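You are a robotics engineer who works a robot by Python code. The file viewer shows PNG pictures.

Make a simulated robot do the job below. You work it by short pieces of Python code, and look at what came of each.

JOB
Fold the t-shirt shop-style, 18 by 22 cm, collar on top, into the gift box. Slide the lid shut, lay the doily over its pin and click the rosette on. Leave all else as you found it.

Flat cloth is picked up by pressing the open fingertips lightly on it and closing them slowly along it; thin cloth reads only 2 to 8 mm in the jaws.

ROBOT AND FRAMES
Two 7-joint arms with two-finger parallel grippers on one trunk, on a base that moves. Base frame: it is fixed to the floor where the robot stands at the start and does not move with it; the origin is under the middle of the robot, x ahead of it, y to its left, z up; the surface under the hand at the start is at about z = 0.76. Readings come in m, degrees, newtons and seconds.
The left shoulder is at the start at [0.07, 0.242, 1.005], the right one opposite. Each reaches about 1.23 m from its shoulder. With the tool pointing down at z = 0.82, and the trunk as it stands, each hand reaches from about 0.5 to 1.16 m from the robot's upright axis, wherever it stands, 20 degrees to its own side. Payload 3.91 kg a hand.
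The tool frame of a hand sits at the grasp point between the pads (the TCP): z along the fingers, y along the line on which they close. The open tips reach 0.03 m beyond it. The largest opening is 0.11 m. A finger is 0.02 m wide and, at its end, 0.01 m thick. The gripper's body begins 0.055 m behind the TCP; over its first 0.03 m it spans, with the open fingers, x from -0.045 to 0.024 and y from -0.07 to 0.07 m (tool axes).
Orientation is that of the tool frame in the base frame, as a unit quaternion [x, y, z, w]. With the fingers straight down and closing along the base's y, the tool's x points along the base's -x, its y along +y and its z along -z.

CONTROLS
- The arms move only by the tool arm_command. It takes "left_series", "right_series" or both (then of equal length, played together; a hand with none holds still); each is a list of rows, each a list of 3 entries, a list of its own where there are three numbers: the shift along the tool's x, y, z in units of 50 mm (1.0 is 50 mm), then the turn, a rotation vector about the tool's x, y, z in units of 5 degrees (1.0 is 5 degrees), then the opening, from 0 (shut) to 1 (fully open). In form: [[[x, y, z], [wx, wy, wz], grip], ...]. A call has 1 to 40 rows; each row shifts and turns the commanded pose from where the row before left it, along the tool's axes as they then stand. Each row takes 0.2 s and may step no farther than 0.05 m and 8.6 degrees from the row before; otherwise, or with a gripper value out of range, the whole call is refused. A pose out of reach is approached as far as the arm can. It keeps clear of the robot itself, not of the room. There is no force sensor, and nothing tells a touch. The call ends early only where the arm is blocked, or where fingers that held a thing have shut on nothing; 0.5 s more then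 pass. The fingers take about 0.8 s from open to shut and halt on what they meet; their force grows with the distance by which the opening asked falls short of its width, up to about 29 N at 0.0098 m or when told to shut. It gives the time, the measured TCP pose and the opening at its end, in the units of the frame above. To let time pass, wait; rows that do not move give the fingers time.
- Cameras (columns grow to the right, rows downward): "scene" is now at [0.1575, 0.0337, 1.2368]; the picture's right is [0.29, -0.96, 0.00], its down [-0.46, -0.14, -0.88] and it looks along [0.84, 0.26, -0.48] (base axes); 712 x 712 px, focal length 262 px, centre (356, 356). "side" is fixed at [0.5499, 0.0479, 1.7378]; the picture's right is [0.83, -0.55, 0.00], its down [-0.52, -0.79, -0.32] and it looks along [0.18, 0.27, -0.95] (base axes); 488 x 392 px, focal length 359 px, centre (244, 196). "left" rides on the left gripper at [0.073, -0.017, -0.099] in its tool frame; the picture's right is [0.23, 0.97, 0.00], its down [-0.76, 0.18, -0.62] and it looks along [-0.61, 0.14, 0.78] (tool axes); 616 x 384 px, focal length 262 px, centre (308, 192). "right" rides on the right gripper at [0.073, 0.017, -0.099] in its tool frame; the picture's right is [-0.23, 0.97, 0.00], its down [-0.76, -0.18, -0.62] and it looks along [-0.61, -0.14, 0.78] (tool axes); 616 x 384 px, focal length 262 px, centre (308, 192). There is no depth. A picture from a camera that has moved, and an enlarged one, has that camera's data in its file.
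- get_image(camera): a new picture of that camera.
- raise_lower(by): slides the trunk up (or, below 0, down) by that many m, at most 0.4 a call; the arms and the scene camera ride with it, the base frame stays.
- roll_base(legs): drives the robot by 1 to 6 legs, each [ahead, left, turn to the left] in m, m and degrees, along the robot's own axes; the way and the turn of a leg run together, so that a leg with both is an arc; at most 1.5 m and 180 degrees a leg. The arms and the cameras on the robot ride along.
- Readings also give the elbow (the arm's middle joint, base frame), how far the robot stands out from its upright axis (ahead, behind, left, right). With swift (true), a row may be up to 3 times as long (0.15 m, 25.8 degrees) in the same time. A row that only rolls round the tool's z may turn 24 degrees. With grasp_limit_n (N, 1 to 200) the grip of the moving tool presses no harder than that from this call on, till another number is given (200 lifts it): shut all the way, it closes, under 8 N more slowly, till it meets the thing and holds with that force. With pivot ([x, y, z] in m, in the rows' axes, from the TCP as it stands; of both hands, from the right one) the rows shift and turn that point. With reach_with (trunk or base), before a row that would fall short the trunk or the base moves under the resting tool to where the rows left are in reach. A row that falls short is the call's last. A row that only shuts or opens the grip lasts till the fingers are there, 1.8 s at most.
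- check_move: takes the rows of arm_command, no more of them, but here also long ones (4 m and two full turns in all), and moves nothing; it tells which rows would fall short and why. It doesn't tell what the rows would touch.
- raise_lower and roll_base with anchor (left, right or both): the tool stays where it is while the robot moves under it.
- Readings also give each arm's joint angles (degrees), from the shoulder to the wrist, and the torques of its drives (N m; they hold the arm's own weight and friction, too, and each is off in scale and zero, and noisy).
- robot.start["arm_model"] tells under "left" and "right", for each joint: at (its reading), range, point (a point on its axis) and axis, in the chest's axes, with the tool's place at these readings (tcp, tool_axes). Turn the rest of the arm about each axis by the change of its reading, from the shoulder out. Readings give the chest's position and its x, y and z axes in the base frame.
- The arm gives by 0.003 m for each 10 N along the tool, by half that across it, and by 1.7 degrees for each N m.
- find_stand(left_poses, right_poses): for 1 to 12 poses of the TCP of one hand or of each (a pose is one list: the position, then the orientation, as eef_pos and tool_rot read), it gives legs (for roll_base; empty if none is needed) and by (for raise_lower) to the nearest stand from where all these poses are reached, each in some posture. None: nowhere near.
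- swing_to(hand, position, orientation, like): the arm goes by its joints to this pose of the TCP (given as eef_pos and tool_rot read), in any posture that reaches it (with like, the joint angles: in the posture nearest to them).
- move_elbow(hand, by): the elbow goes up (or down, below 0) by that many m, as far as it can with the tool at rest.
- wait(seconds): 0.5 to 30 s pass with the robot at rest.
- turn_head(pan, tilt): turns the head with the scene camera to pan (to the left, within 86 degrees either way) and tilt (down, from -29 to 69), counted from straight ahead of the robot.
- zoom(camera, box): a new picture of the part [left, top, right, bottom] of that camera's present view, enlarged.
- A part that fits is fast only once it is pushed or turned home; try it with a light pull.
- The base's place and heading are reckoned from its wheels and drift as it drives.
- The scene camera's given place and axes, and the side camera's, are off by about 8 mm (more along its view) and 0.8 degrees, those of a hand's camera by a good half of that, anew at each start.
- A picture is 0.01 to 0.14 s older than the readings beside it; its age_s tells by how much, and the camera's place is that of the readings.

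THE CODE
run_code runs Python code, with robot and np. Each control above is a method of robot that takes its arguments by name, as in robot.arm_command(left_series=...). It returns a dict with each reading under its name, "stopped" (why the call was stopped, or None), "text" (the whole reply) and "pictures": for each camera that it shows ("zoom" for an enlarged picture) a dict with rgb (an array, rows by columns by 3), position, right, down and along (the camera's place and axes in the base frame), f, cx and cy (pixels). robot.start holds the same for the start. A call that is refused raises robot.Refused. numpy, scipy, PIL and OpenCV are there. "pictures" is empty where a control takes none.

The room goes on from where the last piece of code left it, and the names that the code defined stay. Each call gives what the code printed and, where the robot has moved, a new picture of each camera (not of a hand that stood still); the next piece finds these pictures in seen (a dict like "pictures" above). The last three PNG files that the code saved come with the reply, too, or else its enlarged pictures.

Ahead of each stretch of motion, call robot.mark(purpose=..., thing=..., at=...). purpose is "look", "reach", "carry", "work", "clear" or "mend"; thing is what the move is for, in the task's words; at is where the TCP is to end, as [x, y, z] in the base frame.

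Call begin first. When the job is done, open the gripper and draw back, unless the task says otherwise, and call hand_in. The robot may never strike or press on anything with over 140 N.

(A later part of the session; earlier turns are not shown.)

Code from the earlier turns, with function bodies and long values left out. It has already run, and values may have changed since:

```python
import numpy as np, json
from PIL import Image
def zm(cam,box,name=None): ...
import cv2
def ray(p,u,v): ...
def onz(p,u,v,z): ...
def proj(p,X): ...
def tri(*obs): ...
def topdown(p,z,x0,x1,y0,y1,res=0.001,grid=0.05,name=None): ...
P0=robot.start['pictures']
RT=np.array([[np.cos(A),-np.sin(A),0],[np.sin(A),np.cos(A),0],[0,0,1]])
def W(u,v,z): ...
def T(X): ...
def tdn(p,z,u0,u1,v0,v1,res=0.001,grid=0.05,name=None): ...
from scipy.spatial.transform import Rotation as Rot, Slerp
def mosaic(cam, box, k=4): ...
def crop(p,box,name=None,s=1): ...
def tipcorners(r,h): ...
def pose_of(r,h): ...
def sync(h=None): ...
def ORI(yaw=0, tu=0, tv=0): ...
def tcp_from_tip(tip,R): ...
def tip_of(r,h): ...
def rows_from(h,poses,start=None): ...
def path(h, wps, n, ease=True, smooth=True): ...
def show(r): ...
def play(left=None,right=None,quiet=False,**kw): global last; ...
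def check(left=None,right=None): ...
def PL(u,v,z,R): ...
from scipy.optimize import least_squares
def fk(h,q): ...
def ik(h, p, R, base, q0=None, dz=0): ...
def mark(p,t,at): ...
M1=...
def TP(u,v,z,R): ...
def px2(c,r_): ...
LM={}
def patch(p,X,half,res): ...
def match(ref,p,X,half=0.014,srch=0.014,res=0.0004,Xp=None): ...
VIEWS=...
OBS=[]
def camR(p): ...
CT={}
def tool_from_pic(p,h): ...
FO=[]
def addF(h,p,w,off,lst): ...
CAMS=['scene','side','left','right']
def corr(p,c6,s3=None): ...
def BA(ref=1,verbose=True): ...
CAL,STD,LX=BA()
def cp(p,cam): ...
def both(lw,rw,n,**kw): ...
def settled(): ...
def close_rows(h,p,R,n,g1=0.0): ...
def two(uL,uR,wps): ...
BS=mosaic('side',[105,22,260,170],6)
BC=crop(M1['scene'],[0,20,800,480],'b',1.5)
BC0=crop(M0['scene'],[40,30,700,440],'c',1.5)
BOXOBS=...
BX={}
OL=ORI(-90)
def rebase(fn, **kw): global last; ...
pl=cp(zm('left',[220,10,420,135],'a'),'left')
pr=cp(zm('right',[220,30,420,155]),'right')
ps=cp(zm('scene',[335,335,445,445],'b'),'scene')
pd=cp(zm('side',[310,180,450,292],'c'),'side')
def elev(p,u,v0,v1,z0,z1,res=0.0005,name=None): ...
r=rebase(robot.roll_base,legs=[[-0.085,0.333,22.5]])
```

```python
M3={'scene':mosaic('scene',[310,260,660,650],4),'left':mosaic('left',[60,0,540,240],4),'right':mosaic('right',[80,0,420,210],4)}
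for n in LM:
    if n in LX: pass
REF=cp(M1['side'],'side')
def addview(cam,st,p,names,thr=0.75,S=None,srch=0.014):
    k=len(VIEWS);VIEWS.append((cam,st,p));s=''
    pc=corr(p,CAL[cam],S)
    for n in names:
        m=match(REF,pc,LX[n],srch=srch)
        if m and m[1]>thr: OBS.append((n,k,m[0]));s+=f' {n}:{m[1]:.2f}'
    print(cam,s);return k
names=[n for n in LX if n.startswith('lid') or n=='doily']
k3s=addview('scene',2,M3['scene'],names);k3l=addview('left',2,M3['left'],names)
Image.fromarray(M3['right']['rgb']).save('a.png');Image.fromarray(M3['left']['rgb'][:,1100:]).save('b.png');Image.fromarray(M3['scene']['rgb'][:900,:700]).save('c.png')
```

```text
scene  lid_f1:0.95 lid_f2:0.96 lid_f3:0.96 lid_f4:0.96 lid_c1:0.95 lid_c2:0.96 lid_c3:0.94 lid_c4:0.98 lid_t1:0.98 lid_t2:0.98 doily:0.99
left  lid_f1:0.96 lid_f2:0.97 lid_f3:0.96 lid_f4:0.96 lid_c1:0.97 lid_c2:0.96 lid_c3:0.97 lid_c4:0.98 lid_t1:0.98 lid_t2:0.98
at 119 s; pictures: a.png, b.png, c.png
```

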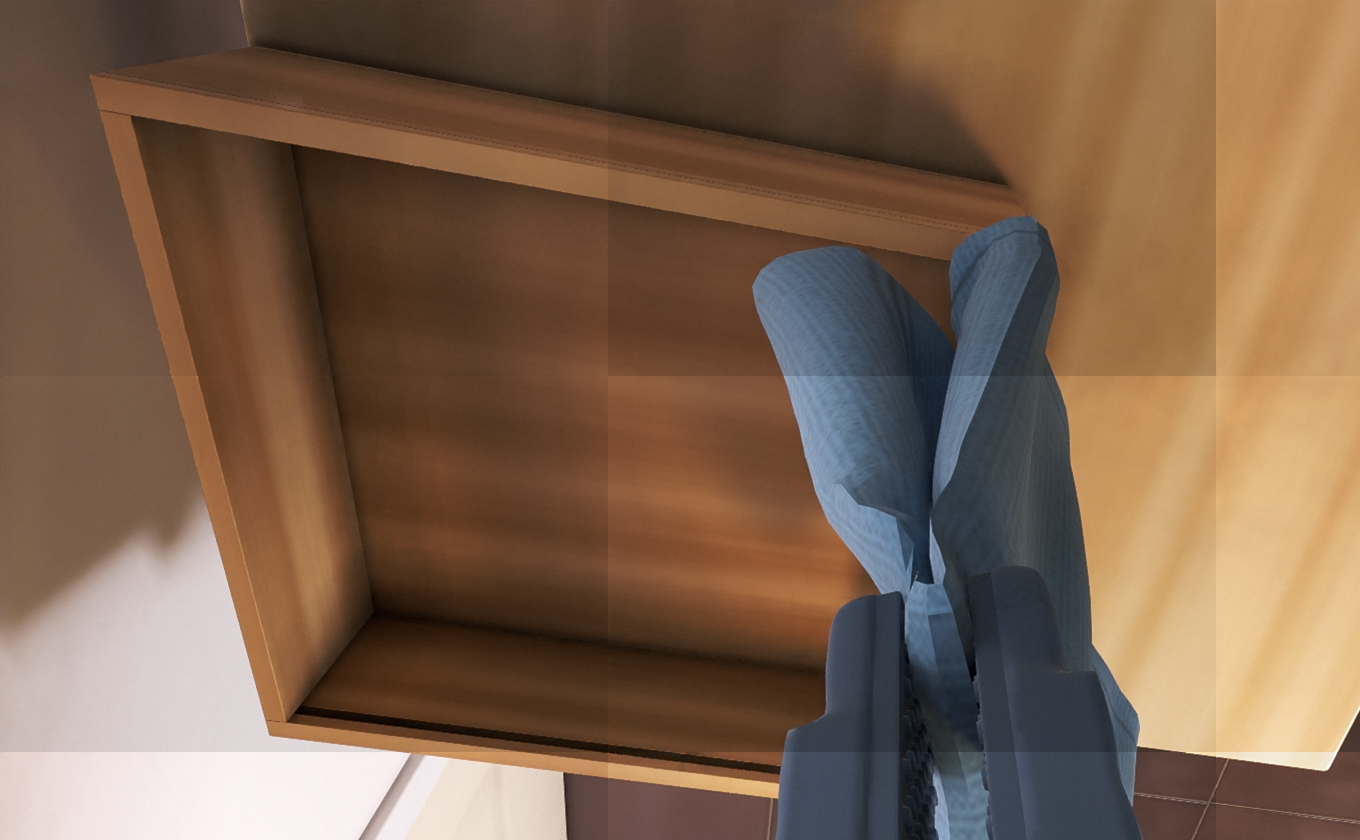

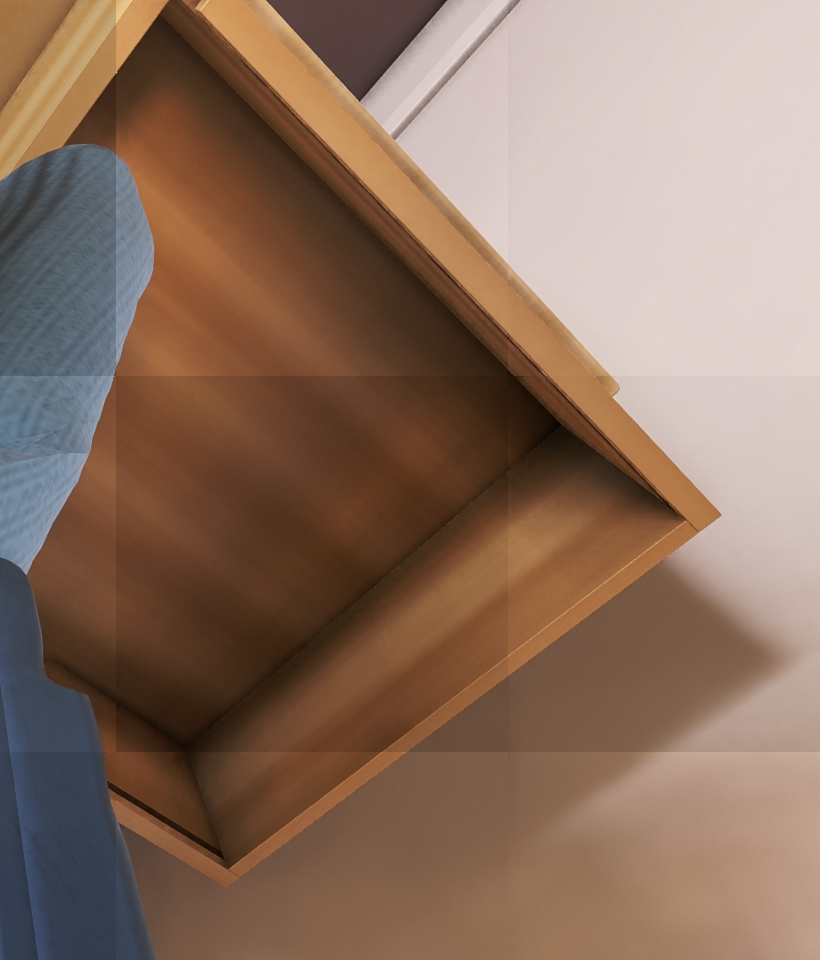

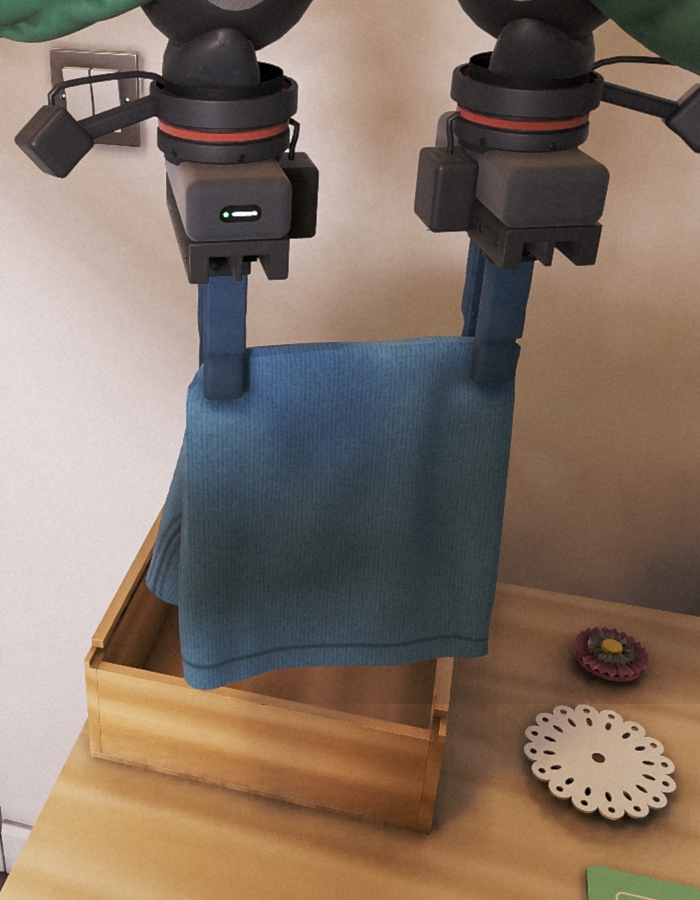

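```python
# box observations: side mosaic, scene at both earlier stands, and the three cameras here
kb=len(VIEWS);VIEWS+= [('side',0,BS),('scene',1,BC),('scene',0,BC0),('right',2,M3['right'])]
for n,o in BOXOBS.items():
    LM['b_'+n]=BX[n]
    for j,uv in enumerate(o):
        if uv: OBS.append(('b_'+n,kb+j,np.array(uv,float)))
for n,k,uv in[('far right top out',kb+3,(90,75)),('far left top out',kb+3,(270,736)),('far left floor',kb+3,(374,613)),('far right bottom',kb+3,(247,45)),
  ('far left top out',k3l,(1100+721,515)),('far right top out',k3l,(1100+227,887)),('far left floor',k3l,(1100+560,426)),
  ('near right bottom',k3s,(430,833)),('near left bottom',k3s,(91,759)),('rail L end out top',k3s,(91,641)),('lip L out top',k3s,(84,660))]:
    OBS.append(('b_'+n,k,np.array(uv,float)))
CAL,STD,LX=BA(ref=2)
for n,X in LX.items():
    if not n.startswith('sh'): print(n,T(X))
print('switch',T(tri((corr(P0['scene'],CAL['scene'],STD[1]) | {k:corr(M1['scene'],CAL['scene'],STD[1])[k] for k in('position','right','down','along')},71,239),(cp(M3['scene'],'scene'),139,53))[0]))
for uv in[(250,468),(300,474)]: print('skirting',T(onz(cp(seen['scene'],'scene'),*uv,0)))
```

```text
finger right [-0.0972  2.0116]
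scene [ 4.4  1.5 -0.9] [0.12 0.1  0.51] sd [1.2 2.4 1.5]
side [0.7 1.2 2.1] [ 0.03 -0.03 -0.13] sd [3.  3.2 2.6]
left [-1.8 -2.6  7.6] [-0.63  0.11 -0.47] sd [0.3 1.6 2. ]
right [-4.9 -5.6 -0.7] [ 0.19 -0.07  0.2 ] sd [0.4 1.7 2. ]
stands [[ 0.0037  0.0002  0.0043]
 [ 0.0012 -0.0001  0.0043]
 [ 0.     -0.     -0.    ]] E [-0.0004  0.0004  0.0043  0.7574  0.7558] [0.0001 0.0003 0.0026 0.0027 0.0027] cost 59.87030348484488 534
lid_f1 [ 0.7683 -0.0035  0.7574]
lid_f2 [ 0.7552 -0.0815  0.7573]
lid_f3 [ 0.6263 -0.0142  0.7573]
lid_f4 [ 0.6439 -0.0886  0.7573]
lid_c1 [0.7959 0.0941 0.7574]
lid_c2 [ 0.7998 -0.1197  0.7573]
lid_c3 [0.5948 0.091  0.7573]
lid_c4 [ 0.598  -0.1227  0.7573]
lid_t1 [0.7306 0.062  0.7574]
lid_t2 [0.6644 0.0617 0.7574]
doily [0.8927 0.1033 0.7684]
b_far left top out [1.0919 0.4612 0.8562]
b_far right top out [1.0938 0.2166 0.8562]
b_far left floor [1.0834 0.4516 0.7624]
b_near right bottom [0.8084 0.2134 0.7559]
b_near left bottom [0.8055 0.4577 0.7566]
b_rail L end out top [0.8208 0.458  0.8565]
b_rail L end in top [0.8198 0.4481 0.8579]
b_rail R end in top [0.8232 0.2213 0.8556]
b_rail R end out top [0.8231 0.2127 0.8556]
b_near wall top L [0.8072 0.4497 0.843 ]
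b_near wall top R [0.8082 0.2217 0.8429]
b_lip L out top [0.806  0.458  0.8499]
b_far right bottom [1.0977 0.2168 0.7548]
switch [1.2145 0.5544 1.1774]
skirting [1.1468 1.1818 0.    ]
skirting [1.1966 0.8674 0.    ]
at 119 s; pictures: none, as the robot has not moved
```

```python
def corr6(p,c6,s6=None):
    R=camR(p);pos=np.array(p['position'],float)+R@c6[:3];R=R@Rot.from_rotvec(c6[3:]).as_matrix()
    if s6 is not None:
        Z=Rot.from_rotvec(s6[3:]).as_matrix();c=W(0.8,0,0.76);pos=Z@(pos-c)+c+s6[:3];R=Z@R
    q=dict(p);q.update(position=pos,right=R[:,0],down=R[:,1],along=R[:,2]);return q
def BA2(ref,verbose=True,tilt=0.003):
    names=[n for n in LM if sum(o[0]==n for o in OBS)>=2];ns=max(v[1] for v in VIEWS)+1;nv=len(VIEWS)
    ob=[o for o in OBS if o[0] in names];I=np.array([names.index(o[0]) for o in ob]);K=np.array([o[1] for o in ob]);UV=np.array([o[2] for o in ob])
    SG=np.array([0.0006 if o[0].startswith('lid') else 0.001 if o[0].startswith('b_') else 0.0015 for o in ob]);wt=np.ones(len(ob))
    Rs=np.array([camR(v[2]) for v in VIEWS]);Ps=np.array([v[2]['position'] for v in VIEWS],float);F=np.array([v[2]['f'] for v in VIEWS]);CC=np.array([[v[2]['cx'],v[2]['cy']] for v in VIEWS])
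    XY=(UV-CC[K])/F[K,None];ci=np.array([CAMS.index(v[0]) for v in VIEWS]);si=np.array([v[1] for v in VIEWS]);mv=(ci!=1)[:,None];c0=W(0.8,0,0.76)
    def un(x):
        a=24+6*ns;return x[:24].reshape(4,6),x[24:a].reshape(ns,6),x[a:a+5],x[a+5:a+5+6*nv].reshape(nv,6),x[a+5+6*nv:].reshape(-1,3)
    def rep(x):
        C,S,E,V,X=un(x);c=C[ci]+V;s=S[si]*mv
        pos=Ps+np.einsum('kij,kj->ki',Rs,c[:,:3]);R=Rs@Rot.from_rotvec(c[:,3:]).as_matrix();Z=Rot.from_rotvec(s[:,3:]).as_matrix()
        pos=np.einsum('kij,kj->ki',Z,pos-c0)+c0+s[:,:3];R=Z@R
        d=np.einsum('kji,kj->ki',R[K],X[I]-pos[K]);return (d[:,:2]/d[:,2:]-XY)/SG[:,None]
    def res(x):
        C,S,E,V,X=un(x);r=list((rep(x)*wt[:,None]).ravel())
        Rc={h:(CT[h][0]+CT[h][1]@C[CAMS.index(h),:3],CT[h][1]@Rot.from_rotvec(C[CAMS.index(h),3:]).as_matrix()) for h in CT}
        for h,xy,sx,sy,w in FO:
            t,R=Rc[h];d=R.T@(np.array([sx*(0.01+E[0]),sy*(w/2+E[1]),0.03+E[2]])-t);r+=list((d[:2]/d[2]-xy)/0.002)
        for i in range(4):
            k=1 if i<2 else 0.6;r+=list(C[i,:3]/(0.005*k))+list(C[i,3:]/(np.radians(0.5)*k))
        for s in range(ns): r+=list(S[s]/([1e-5]*6 if s==ref else [0.008,0.008,0.002,tilt,tilt,0.01]))
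        r+=list((V/np.where(mv,[0.0005]*3+[0.001]*3,1e-5)).ravel())
        r+=[E[0]/0.001,E[1]/0.001,E[2]/0.0005]
        for i,n in enumerate(names):
            if n.startswith('lid_'): r.append((X[i,2]-E[3])/0.0001)
            if n[:4] in('sh_e','sh_s') and n[:5] not in('sh_sl','sh_ss'): r.append((X[i,2]-E[4])/0.0003)
        return np.array(r)
    x=np.concatenate([np.zeros(24+6*ns),[0,0,0,0.763,0.762],np.zeros(6*nv),np.array([LM[n] for n in names]).ravel()])
    for it in range(3):
        s=least_squares(res,x,x_scale=0.001,method='lm');x=s.x;e=np.linalg.norm(rep(x),axis=1);wt[:]=1/np.sqrt(1+(e/2.5)**2)
    C,S,E,V,X=un(x)
    if verbose:
        for o,ee in zip(ob,rep(x)):
            if np.abs(ee).max()>3: print('out',o[0],o[1],VIEWS[o[1]][:2],ee)
        for k in range(nv):
            if np.abs(V[k]/([0.0005]*3+[0.001]*3)).max()>1.5: print('view',k,VIEWS[k][:2],np.round(V[k]*1000,1))
    for i,c in enumerate(CAMS): print(c,np.round(C[i,:3]*1000,1),np.round(np.degrees(C[i,3:]),2))
    print('stands',np.round(S*1000,1),'E',E,'cost',s.cost,len(s.fun))
    return dict(zip(CAMS,C)),S,dict(zip(names,X))
CAL,STD,LX=BA2(2)
for n,X in LX.items():
    if not n.startswith('sh'): print(n,T(X))
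```

```text
scene [ 4.6 -3.1 -2.1] [0.12 0.06 0.46]
side [-0.8 -2.2  0.6] [ 0.06 -0.15 -0.25]
left [-1.8  0.1  3. ] [-0.67  0.13 -0.55]
right [-5.5 -2.7 -4.8] [0.21 0.14 0.21]
stands [[ 1.1  7.1  0.1 -0.7  0.   6.2]
 [-2.   7.8  0.  -0.5 -0.1  6. ]
 [-0.  -0.  -0.  -0.   0.  -0. ]] E [-0.0003  0.0007  0.      0.7644  0.7635] cost 36.137984227621764 543
lid_f1 [0.7678 0.0006 0.7644]
lid_f2 [ 0.755  -0.0771  0.7644]
lid_f3 [ 0.6264 -0.0104  0.7644]
lid_f4 [ 0.6442 -0.0845  0.7644]
lid_c1 [0.795  0.0979 0.7644]
lid_c2 [ 0.7995 -0.115   0.7644]
lid_c3 [0.5947 0.0942 0.7644]
lid_c4 [ 0.5986 -0.1187  0.7643]
lid_t1 [0.7301 0.0657 0.7644]
lid_t2 [0.6642 0.0653 0.7644]
doily [0.8912 0.1076 0.7755]
b_far left top out [1.0902 0.4643 0.861 ]
b_far right top out [1.0929 0.2198 0.861 ]
b_far left floor [1.0816 0.4548 0.7672]
b_near right bottom [0.8087 0.2172 0.7602]
b_near left bottom [0.8049 0.4611 0.7607]
b_rail L end out top [0.8207 0.462  0.8601]
b_rail L end in top [0.82   0.4527 0.8612]
b_rail R end in top [0.8237 0.2256 0.8593]
b_rail R end out top [0.8237 0.217  0.8593]
b_near wall top L [0.8077 0.4545 0.8461]
b_near wall top R [0.8087 0.226  0.8466]
b_lip L out top [0.8061 0.4622 0.8535]
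b_far right bottom [1.0981 0.2205 0.7569]
at 119 s; pictures: none, as the robot has not moved
```

```python
def pair(wps,sep=0.147):
    L=[];R=[]
    for u,v,z,yaw,tv,gg in wps:
        a=np.radians(yaw);d=np.array([-np.sin(a),np.cos(a)])*sep/2
        Rl=ORI(yaw-90,0,tv);Rr=ORI(yaw+90,0,tv)
        L.append((TP(u+d[0]+0.0007,v+d[1],z-0.0015,Rl),Rl,gg));R.append((TP(u-d[0]+0.0015,v-d[1],z-0.0008,Rr),Rr,gg))
    return L,R
lw,rw=pair([(0.90,0.316,1.096,11,0,0),(0.975,0.329,1.088,1.5,0,0),(0.992,0.3305,1.06,0.5,0,0),(0.997,0.331,1.005,0.5,0,0)])
Lw=path('left',lw,20);Rw=path('right',rw,20)
c=check(Lw,Rw)
if 'every row is in reach' in c['text']:
    mark('carry','t-shirt',Lw[-1][0]);r=play(Lw,Rw)
    zm('scene',[320,330,450,460],'a');zm('left',[150,0,470,200],'b');zm('right',[150,0,470,200],'c');
```

```text
left_series max step 0.4148129788009095 2.0740002481314543
right_series max step 0.32830898888866505 2.2245059543783623
every row is in reach
left tip(u,v,z) [0.9959 0.404  1.0053] w 0.0082 err mm [-1.3 -0.6  1.8] deg 0.23 tq [33.13, -5.17, 17.64, -7.75, -0.08, -0.03, -0.23]
right tip(u,v,z) [0.9969 0.257  1.0051] w 0.0082 err mm [-2.3 -0.5  0.9] deg 0.3 tq [62.48, -2.29, 20.74, 4.79, -0.27, 0.82, -0.21]
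t 124.5 stopped None
at 125 s; pictures: scene, right, left, side, a.png, b.png, c.png
```

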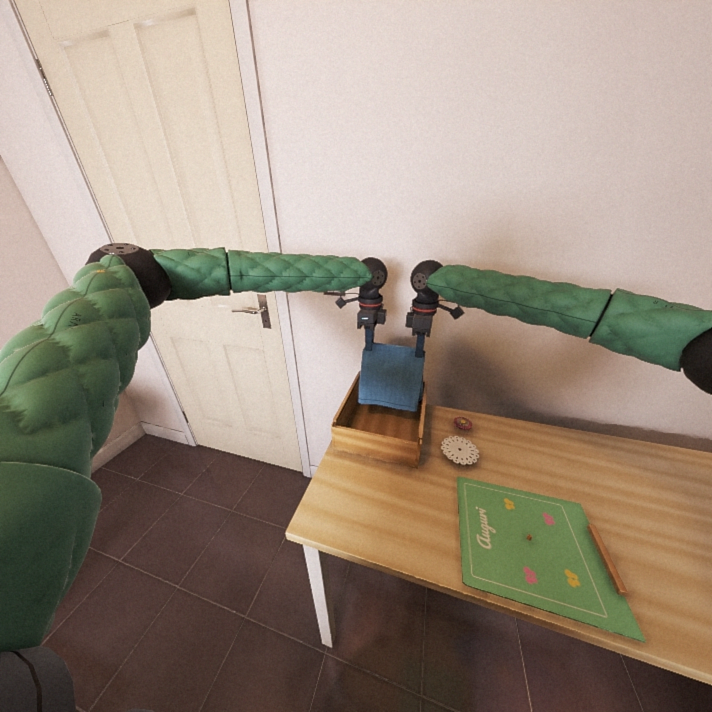

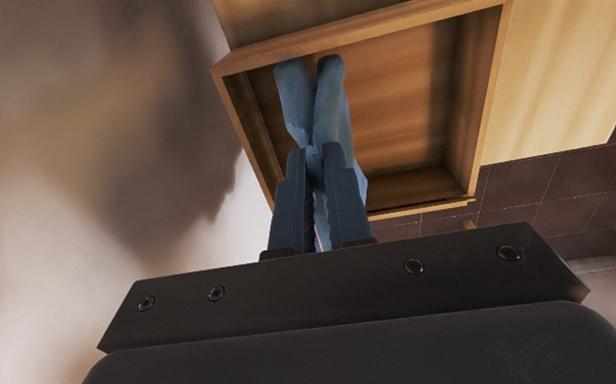

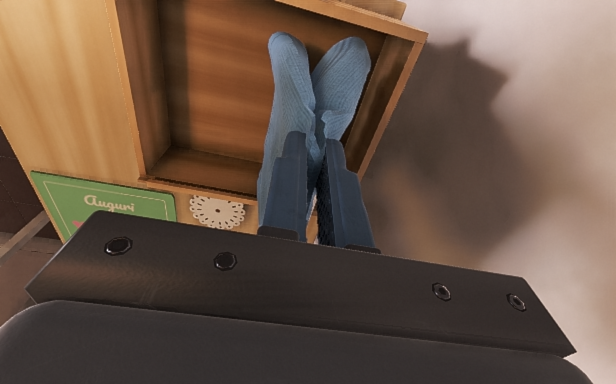

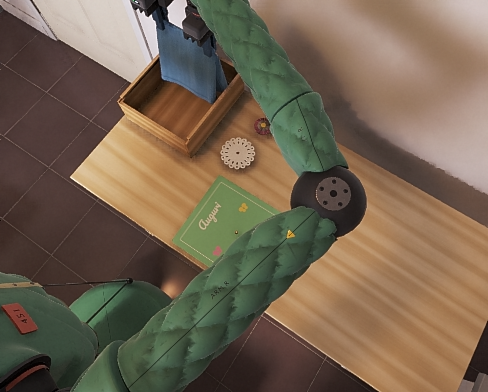

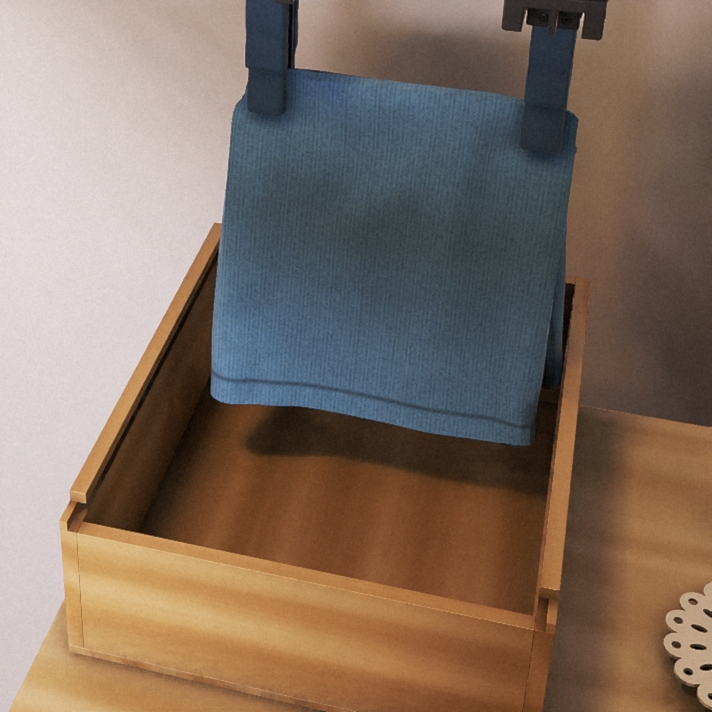

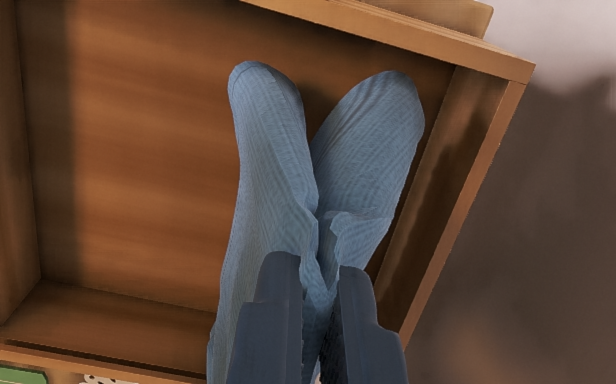

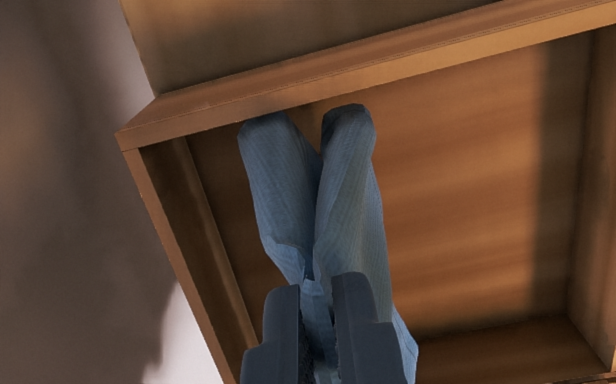

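```python
ps=cp(zm('scene',[320,330,450,460]),'scene')
for uv in[(225,403),(380,420),(525,443)]:
    o,d=ray(ps,*uv);o=T(o);d=T(d);print([np.round(o+d*(u-o[0])/d[0],3) for u in(0.955,0.965)])
lw,rw=pair([(1.025,0.349,0.982,0.5,0,0),(1.062,0.356,0.961,0.5,0,0)])
mark('carry','t-shirt',lw[-1][0]);r=both(lw,rw,8)
zm('scene',[320,330,450,460],'a');zm('left',[150,0,470,200],'b');zm('right',[150,0,470,200],'c');
```

```text
[array([0.955, 0.419, 0.824]), array([0.965, 0.422, 0.816])]
[array([0.955, 0.326, 0.833]), array([0.965, 0.327, 0.825])]
[array([0.955, 0.244, 0.836]), array([0.965, 0.244, 0.827])]
left tip(u,v,z) [1.0611 0.4295 0.9613] w 0.0082 err mm [-1.1 -0.1  1.8] deg 0.23 tq [35.38, -3.78, 17.09, -7.12, -0.22, 0.1, -0.19]
right tip(u,v,z) [1.0627 0.2825 0.9619] w 0.0082 err mm [-1.6  0.1  1.7] deg 0.22 tq [65.94, -2.74, 20.72, 3.48, 0.13, 0.61, -0.13]
t 126.9 stopped None
at 127 s; pictures: scene, right, left, side, a.png, b.png, c.png
```

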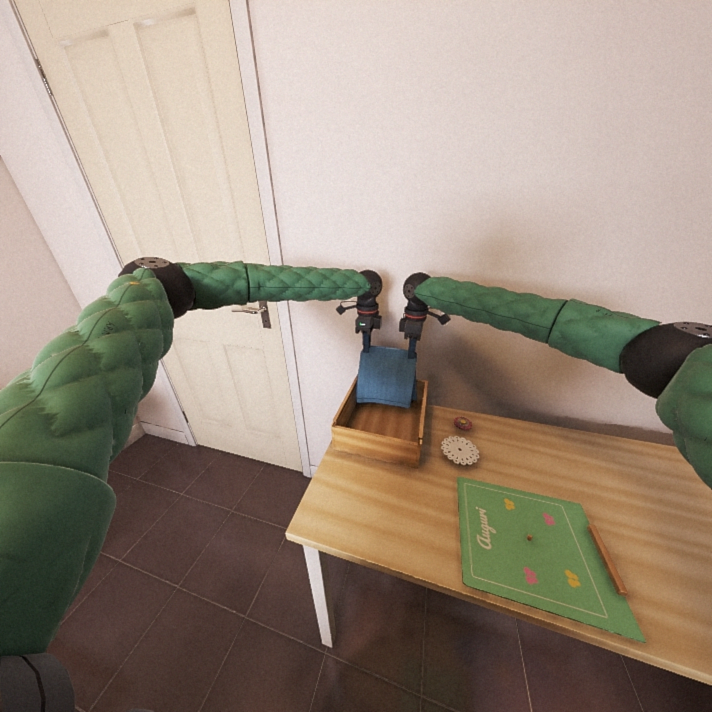

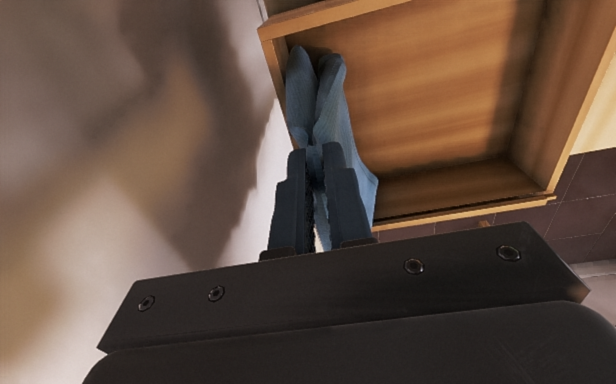

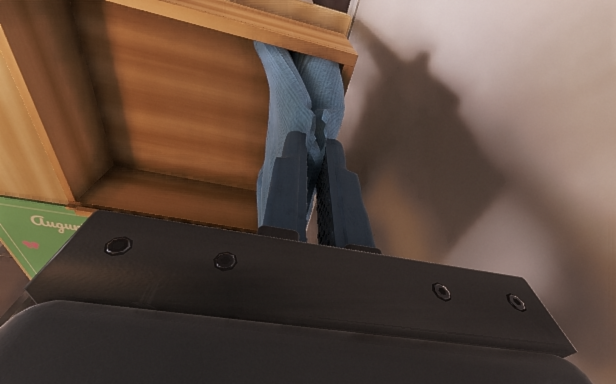

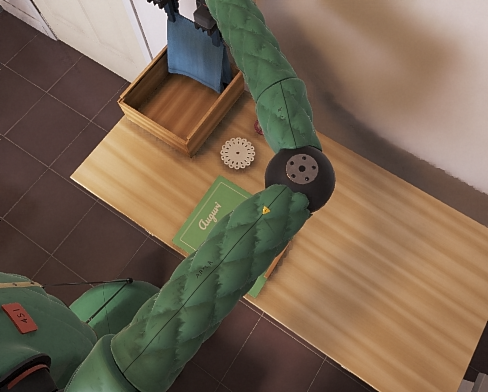

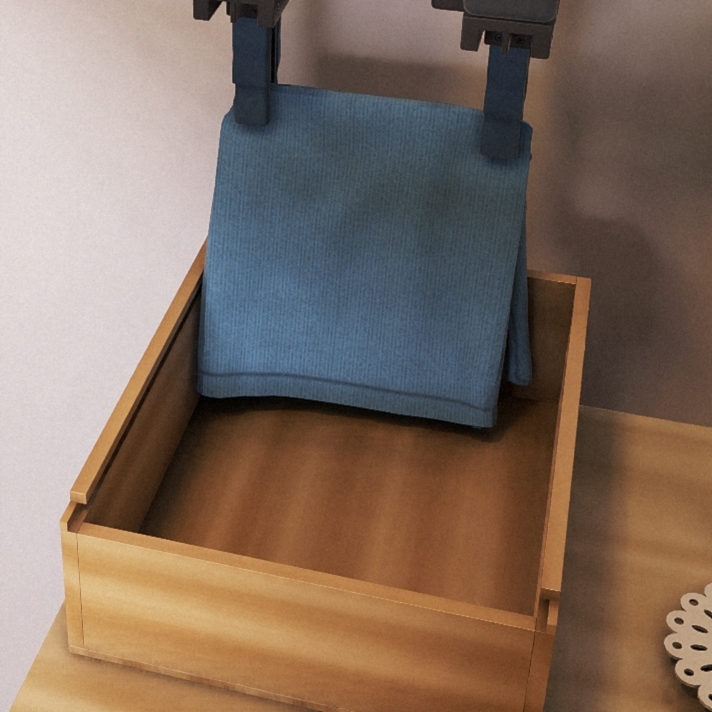

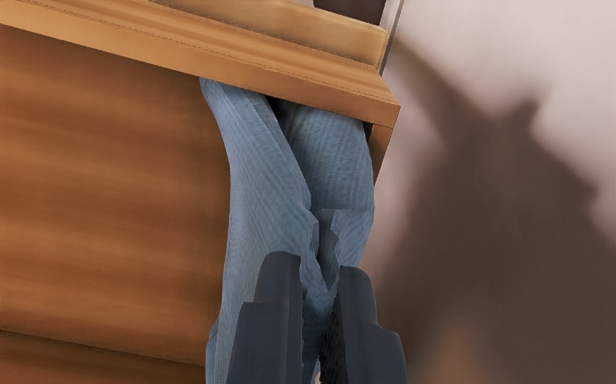

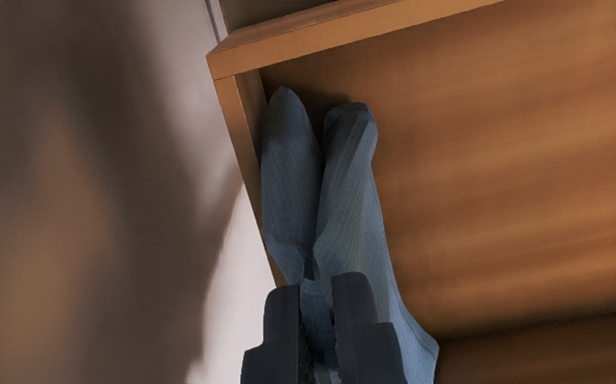

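```python
ps=cp(zm('scene',[345,365,435,425],'a'),'scene');pr=cp(zm('right',[250,20,410,120],'b'),'right');pd=cp(zm('side',[150,45,240,110],'c'),'side')
```

```text
at 127 s; pictures: a.png, b.png, c.png
```

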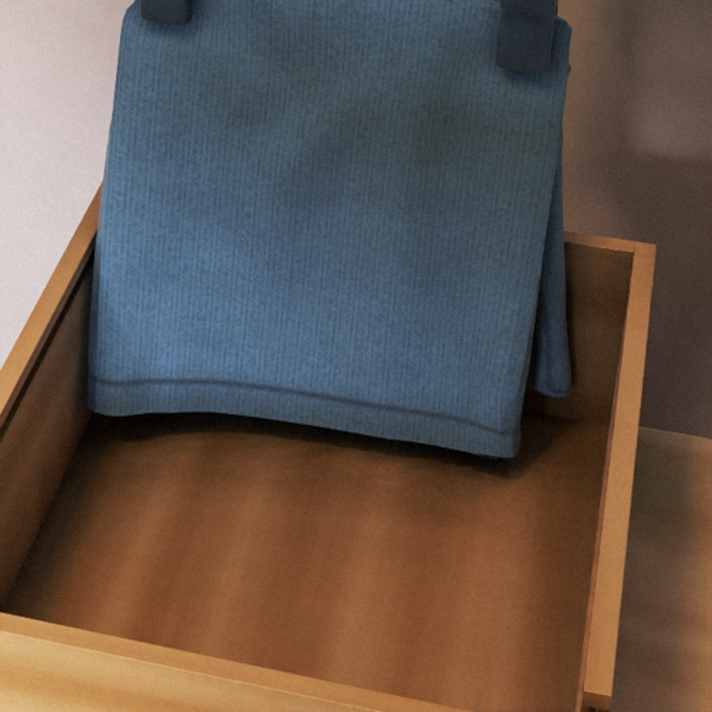

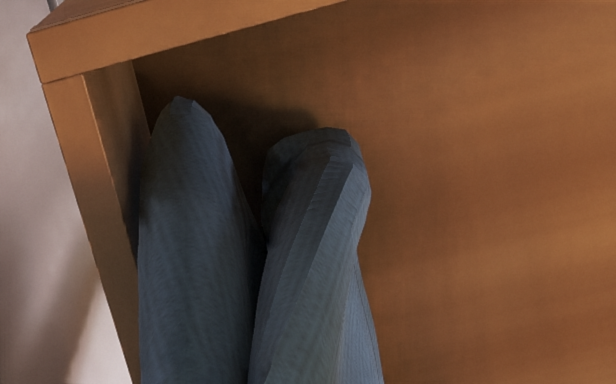

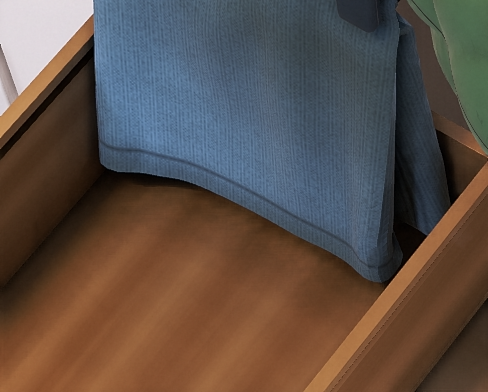

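```python
print('hem R',T(tri((ps,513,457),(pd,386,281),(pr,346,130))[0]))
print('hem L',T(tri((ps,95,413),(pd,104,167))[0]))
print('hem mid',T(tri((ps,215,413),(pd,190,183))[0]))
print('shoulder R',tri((ps,569,394),(pr,178,97))[0]@RT)
```

```text
hem R [1.0307 0.2662 0.7826]
hem L [1.0022 0.4463 0.7859]
hem mid [1.0217 0.3975 0.7836]
shoulder R [1.0727 0.248  0.7891]
at 127 s; pictures: none, as the robot has not moved
```

```python
lw,rw=pair([(1.074,0.356,0.953,0.5,0,0),(1.066,0.356,0.943,0.5,0,0),(1.025,0.356,0.934,0.5,0,0),(0.972,0.356,0.914,0.5,0,0),(0.922,0.3555,0.875,0.5,0,0),(0.878,0.355,0.826,0.5,0,0),(0.856,0.3545,0.792,0.5,0,0)])
Lw=path('left',lw,24);Rw=path('right',rw,24)
c=check(Lw,Rw)
if 'every row is in reach' in c['text']:
    mark('carry','t-shirt',Lw[-1][0]);r=play(Lw,Rw)
    zm('side',[120,35,250,140],'a');zm('left',[200,20,560,244],'b');zm('right',[40,40,400,264],'c');
```

```text
left_series max step 0.3347994876132437 0.0
right_series max step 0.3347994876132437 0.0
every row is in reach
left tip(u,v,z) [0.8553 0.4278 0.7927] w 0.0082 err mm [-0.7 -0.2  2.2] deg 0.19 tq [28.1, -3.69, 16.69, -0.82, -0.16, 0.05, -0.16]
right tip(u,v,z) [0.8568 0.2807 0.7921] w 0.0082 err mm [-1.5 -0.4  0.9] deg 0.39 tq [56.69, -5.46, 23.52, 7.56, -0.04, 0.66, -0.46]
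t 132.4 stopped None
at 133 s; pictures: scene, right, left, side, a.png, b.png, c.png
```

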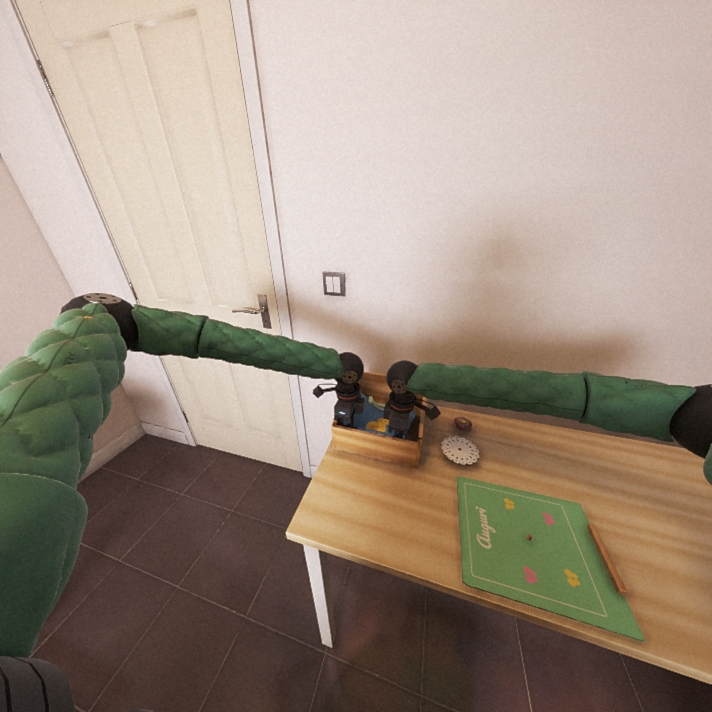

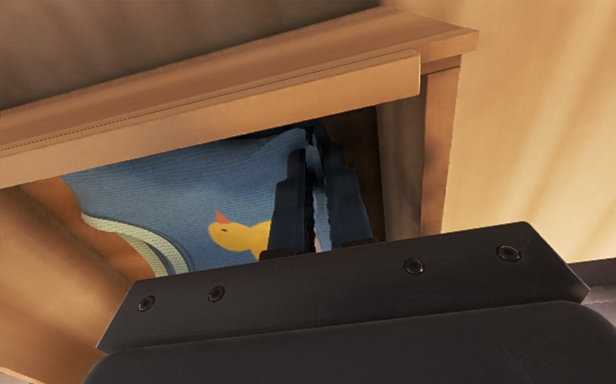

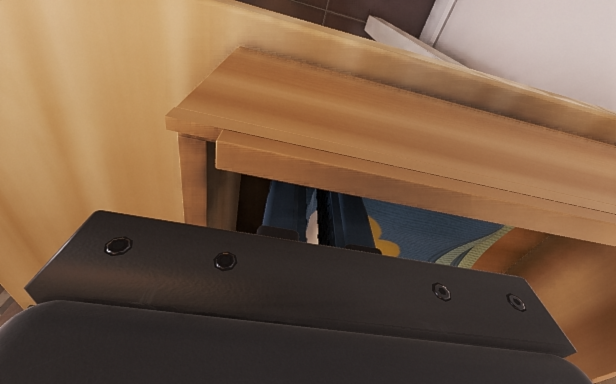

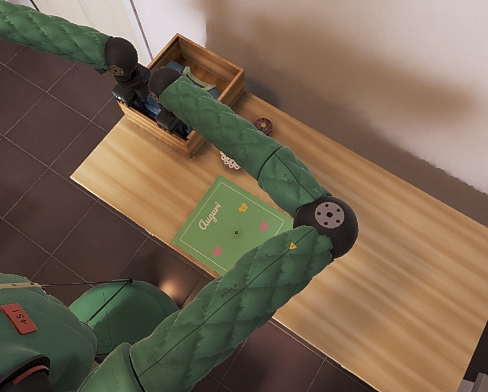

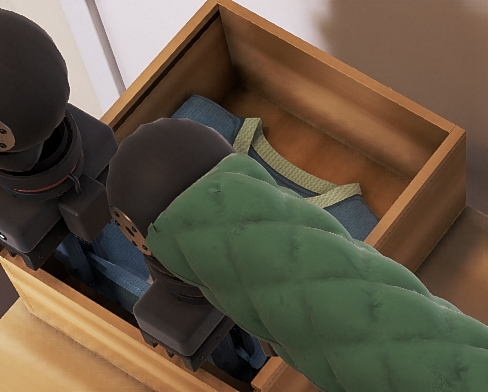

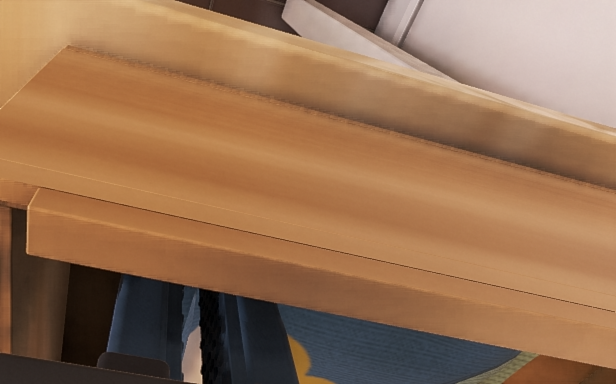

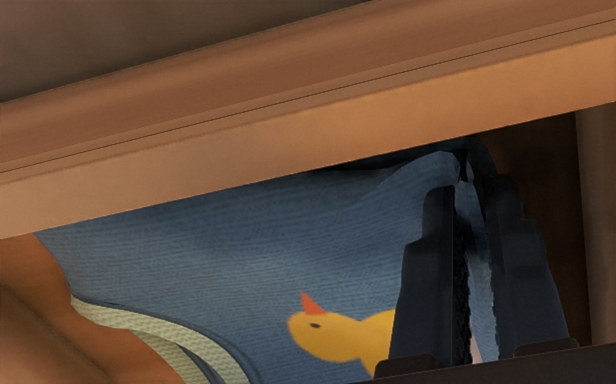

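```python
go=0.025/0.11
lw,rw=pair([(0.854,0.3545,0.790,0.5,0,go)])
La=path('left',lw,3);Ra=path('right',rw,3)
mark('clear','t-shirt',TP(0.83,0.47,0.96,OL))
play(La,Ra,quiet=True)
lw,rw=pair([(0.852,0.3545,0.82,0.5,0,go),(0.851,0.3545,0.875,0.5,0,go)])
lw.append((TP(0.83,0.48,0.95,OL),OL,go));rw.append((TP(0.80,0.14,0.95,ORI(110)),ORI(110),0.3))
for w in(lw,rw):
    for i,s in enumerate((0.2,0.45,1)): w[i]=w[i]+(s,)
r=both(lw,rw,14)
zm('side',[120,35,250,140],'a');zm('scene',[325,360,440,475],'b');
```

```text
left tip(u,v,z) [0.8287 0.4799 0.9519] w 0.0251 err mm [-1.3 -0.1  1.9] deg 0.01 tq [24.49, -9.66, 16.57, -5.5, -0.04, 0.06, -0.08]
right tip(u,v,z) [0.7992 0.1388 0.9511] w 0.0319 err mm [-1.  -1.3  1.1] deg 0.58 tq [52.25, -4.24, 18.63, 2.92, 0.17, 0.88, -0.45]
t 137.0 stopped None
at 137 s; pictures: scene, right, left, side, a.png, b.png
```

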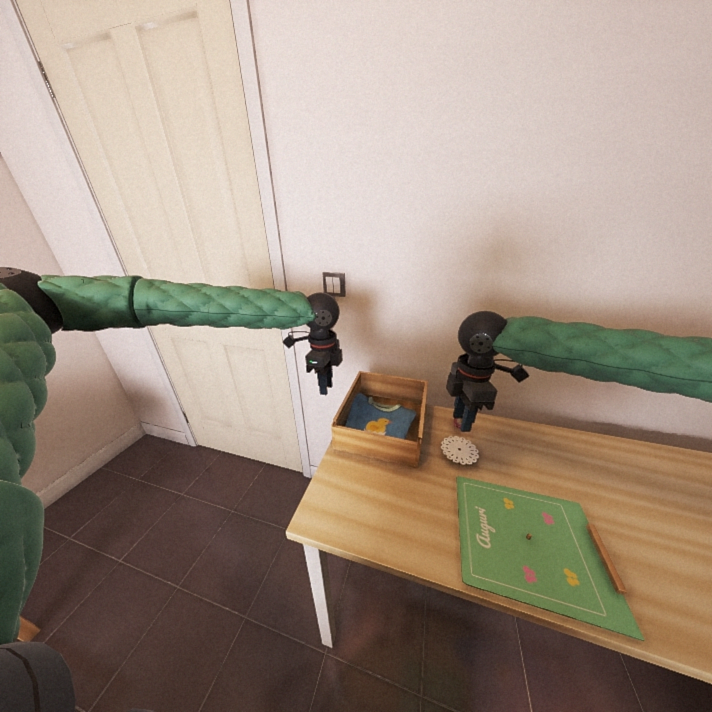

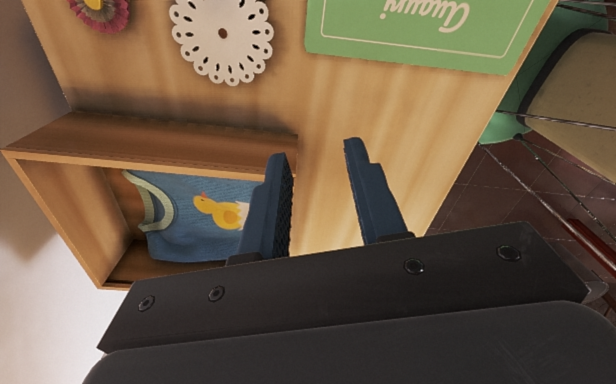

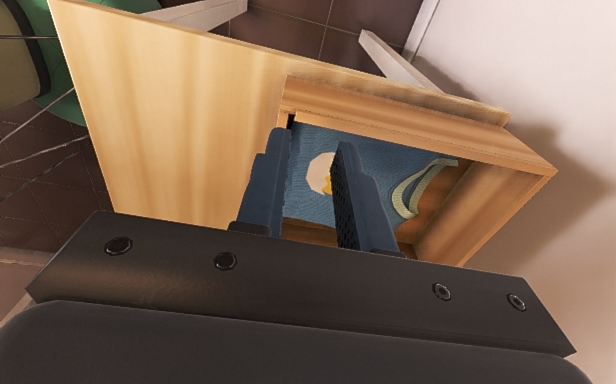

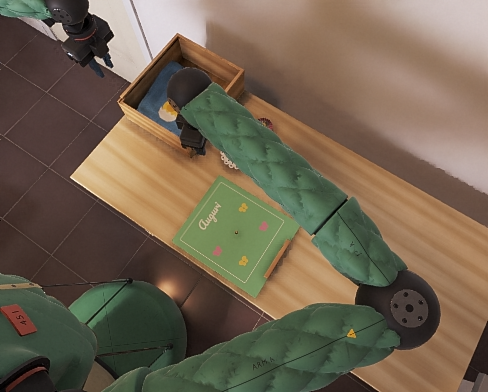

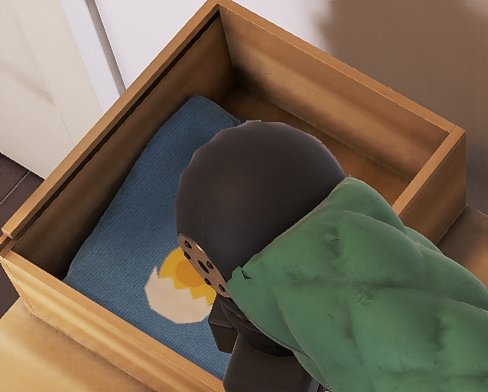

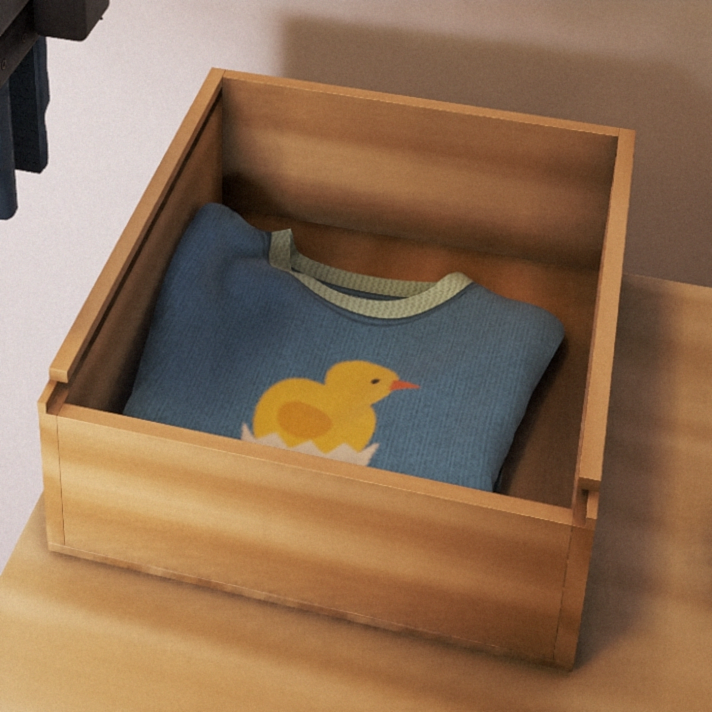

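```python
Q={'scene':cp(zm('scene',[335,380,430,450]),'scene'),'left':cp(mosaic('left',[270,100,490,260],5),'left'),'right':cp(mosaic('right',[90,150,290,280],5),'right'),'side':cp(zm('side',[125,50,215,135]),'side')}
Image.fromarray(np.hstack([tdn(Q[k],0.788,0.79,1.10,0.20,0.48,res=0.0007,grid=0.02) for k in('scene','left','right','side')])).save('a.png')
Image.fromarray(Q['left']['rgb']).save('b.png');Image.fromarray(Q['right']['rgb']).save('c.png')
```

```text
at 137 s; pictures: a.png, b.png, c.png
```

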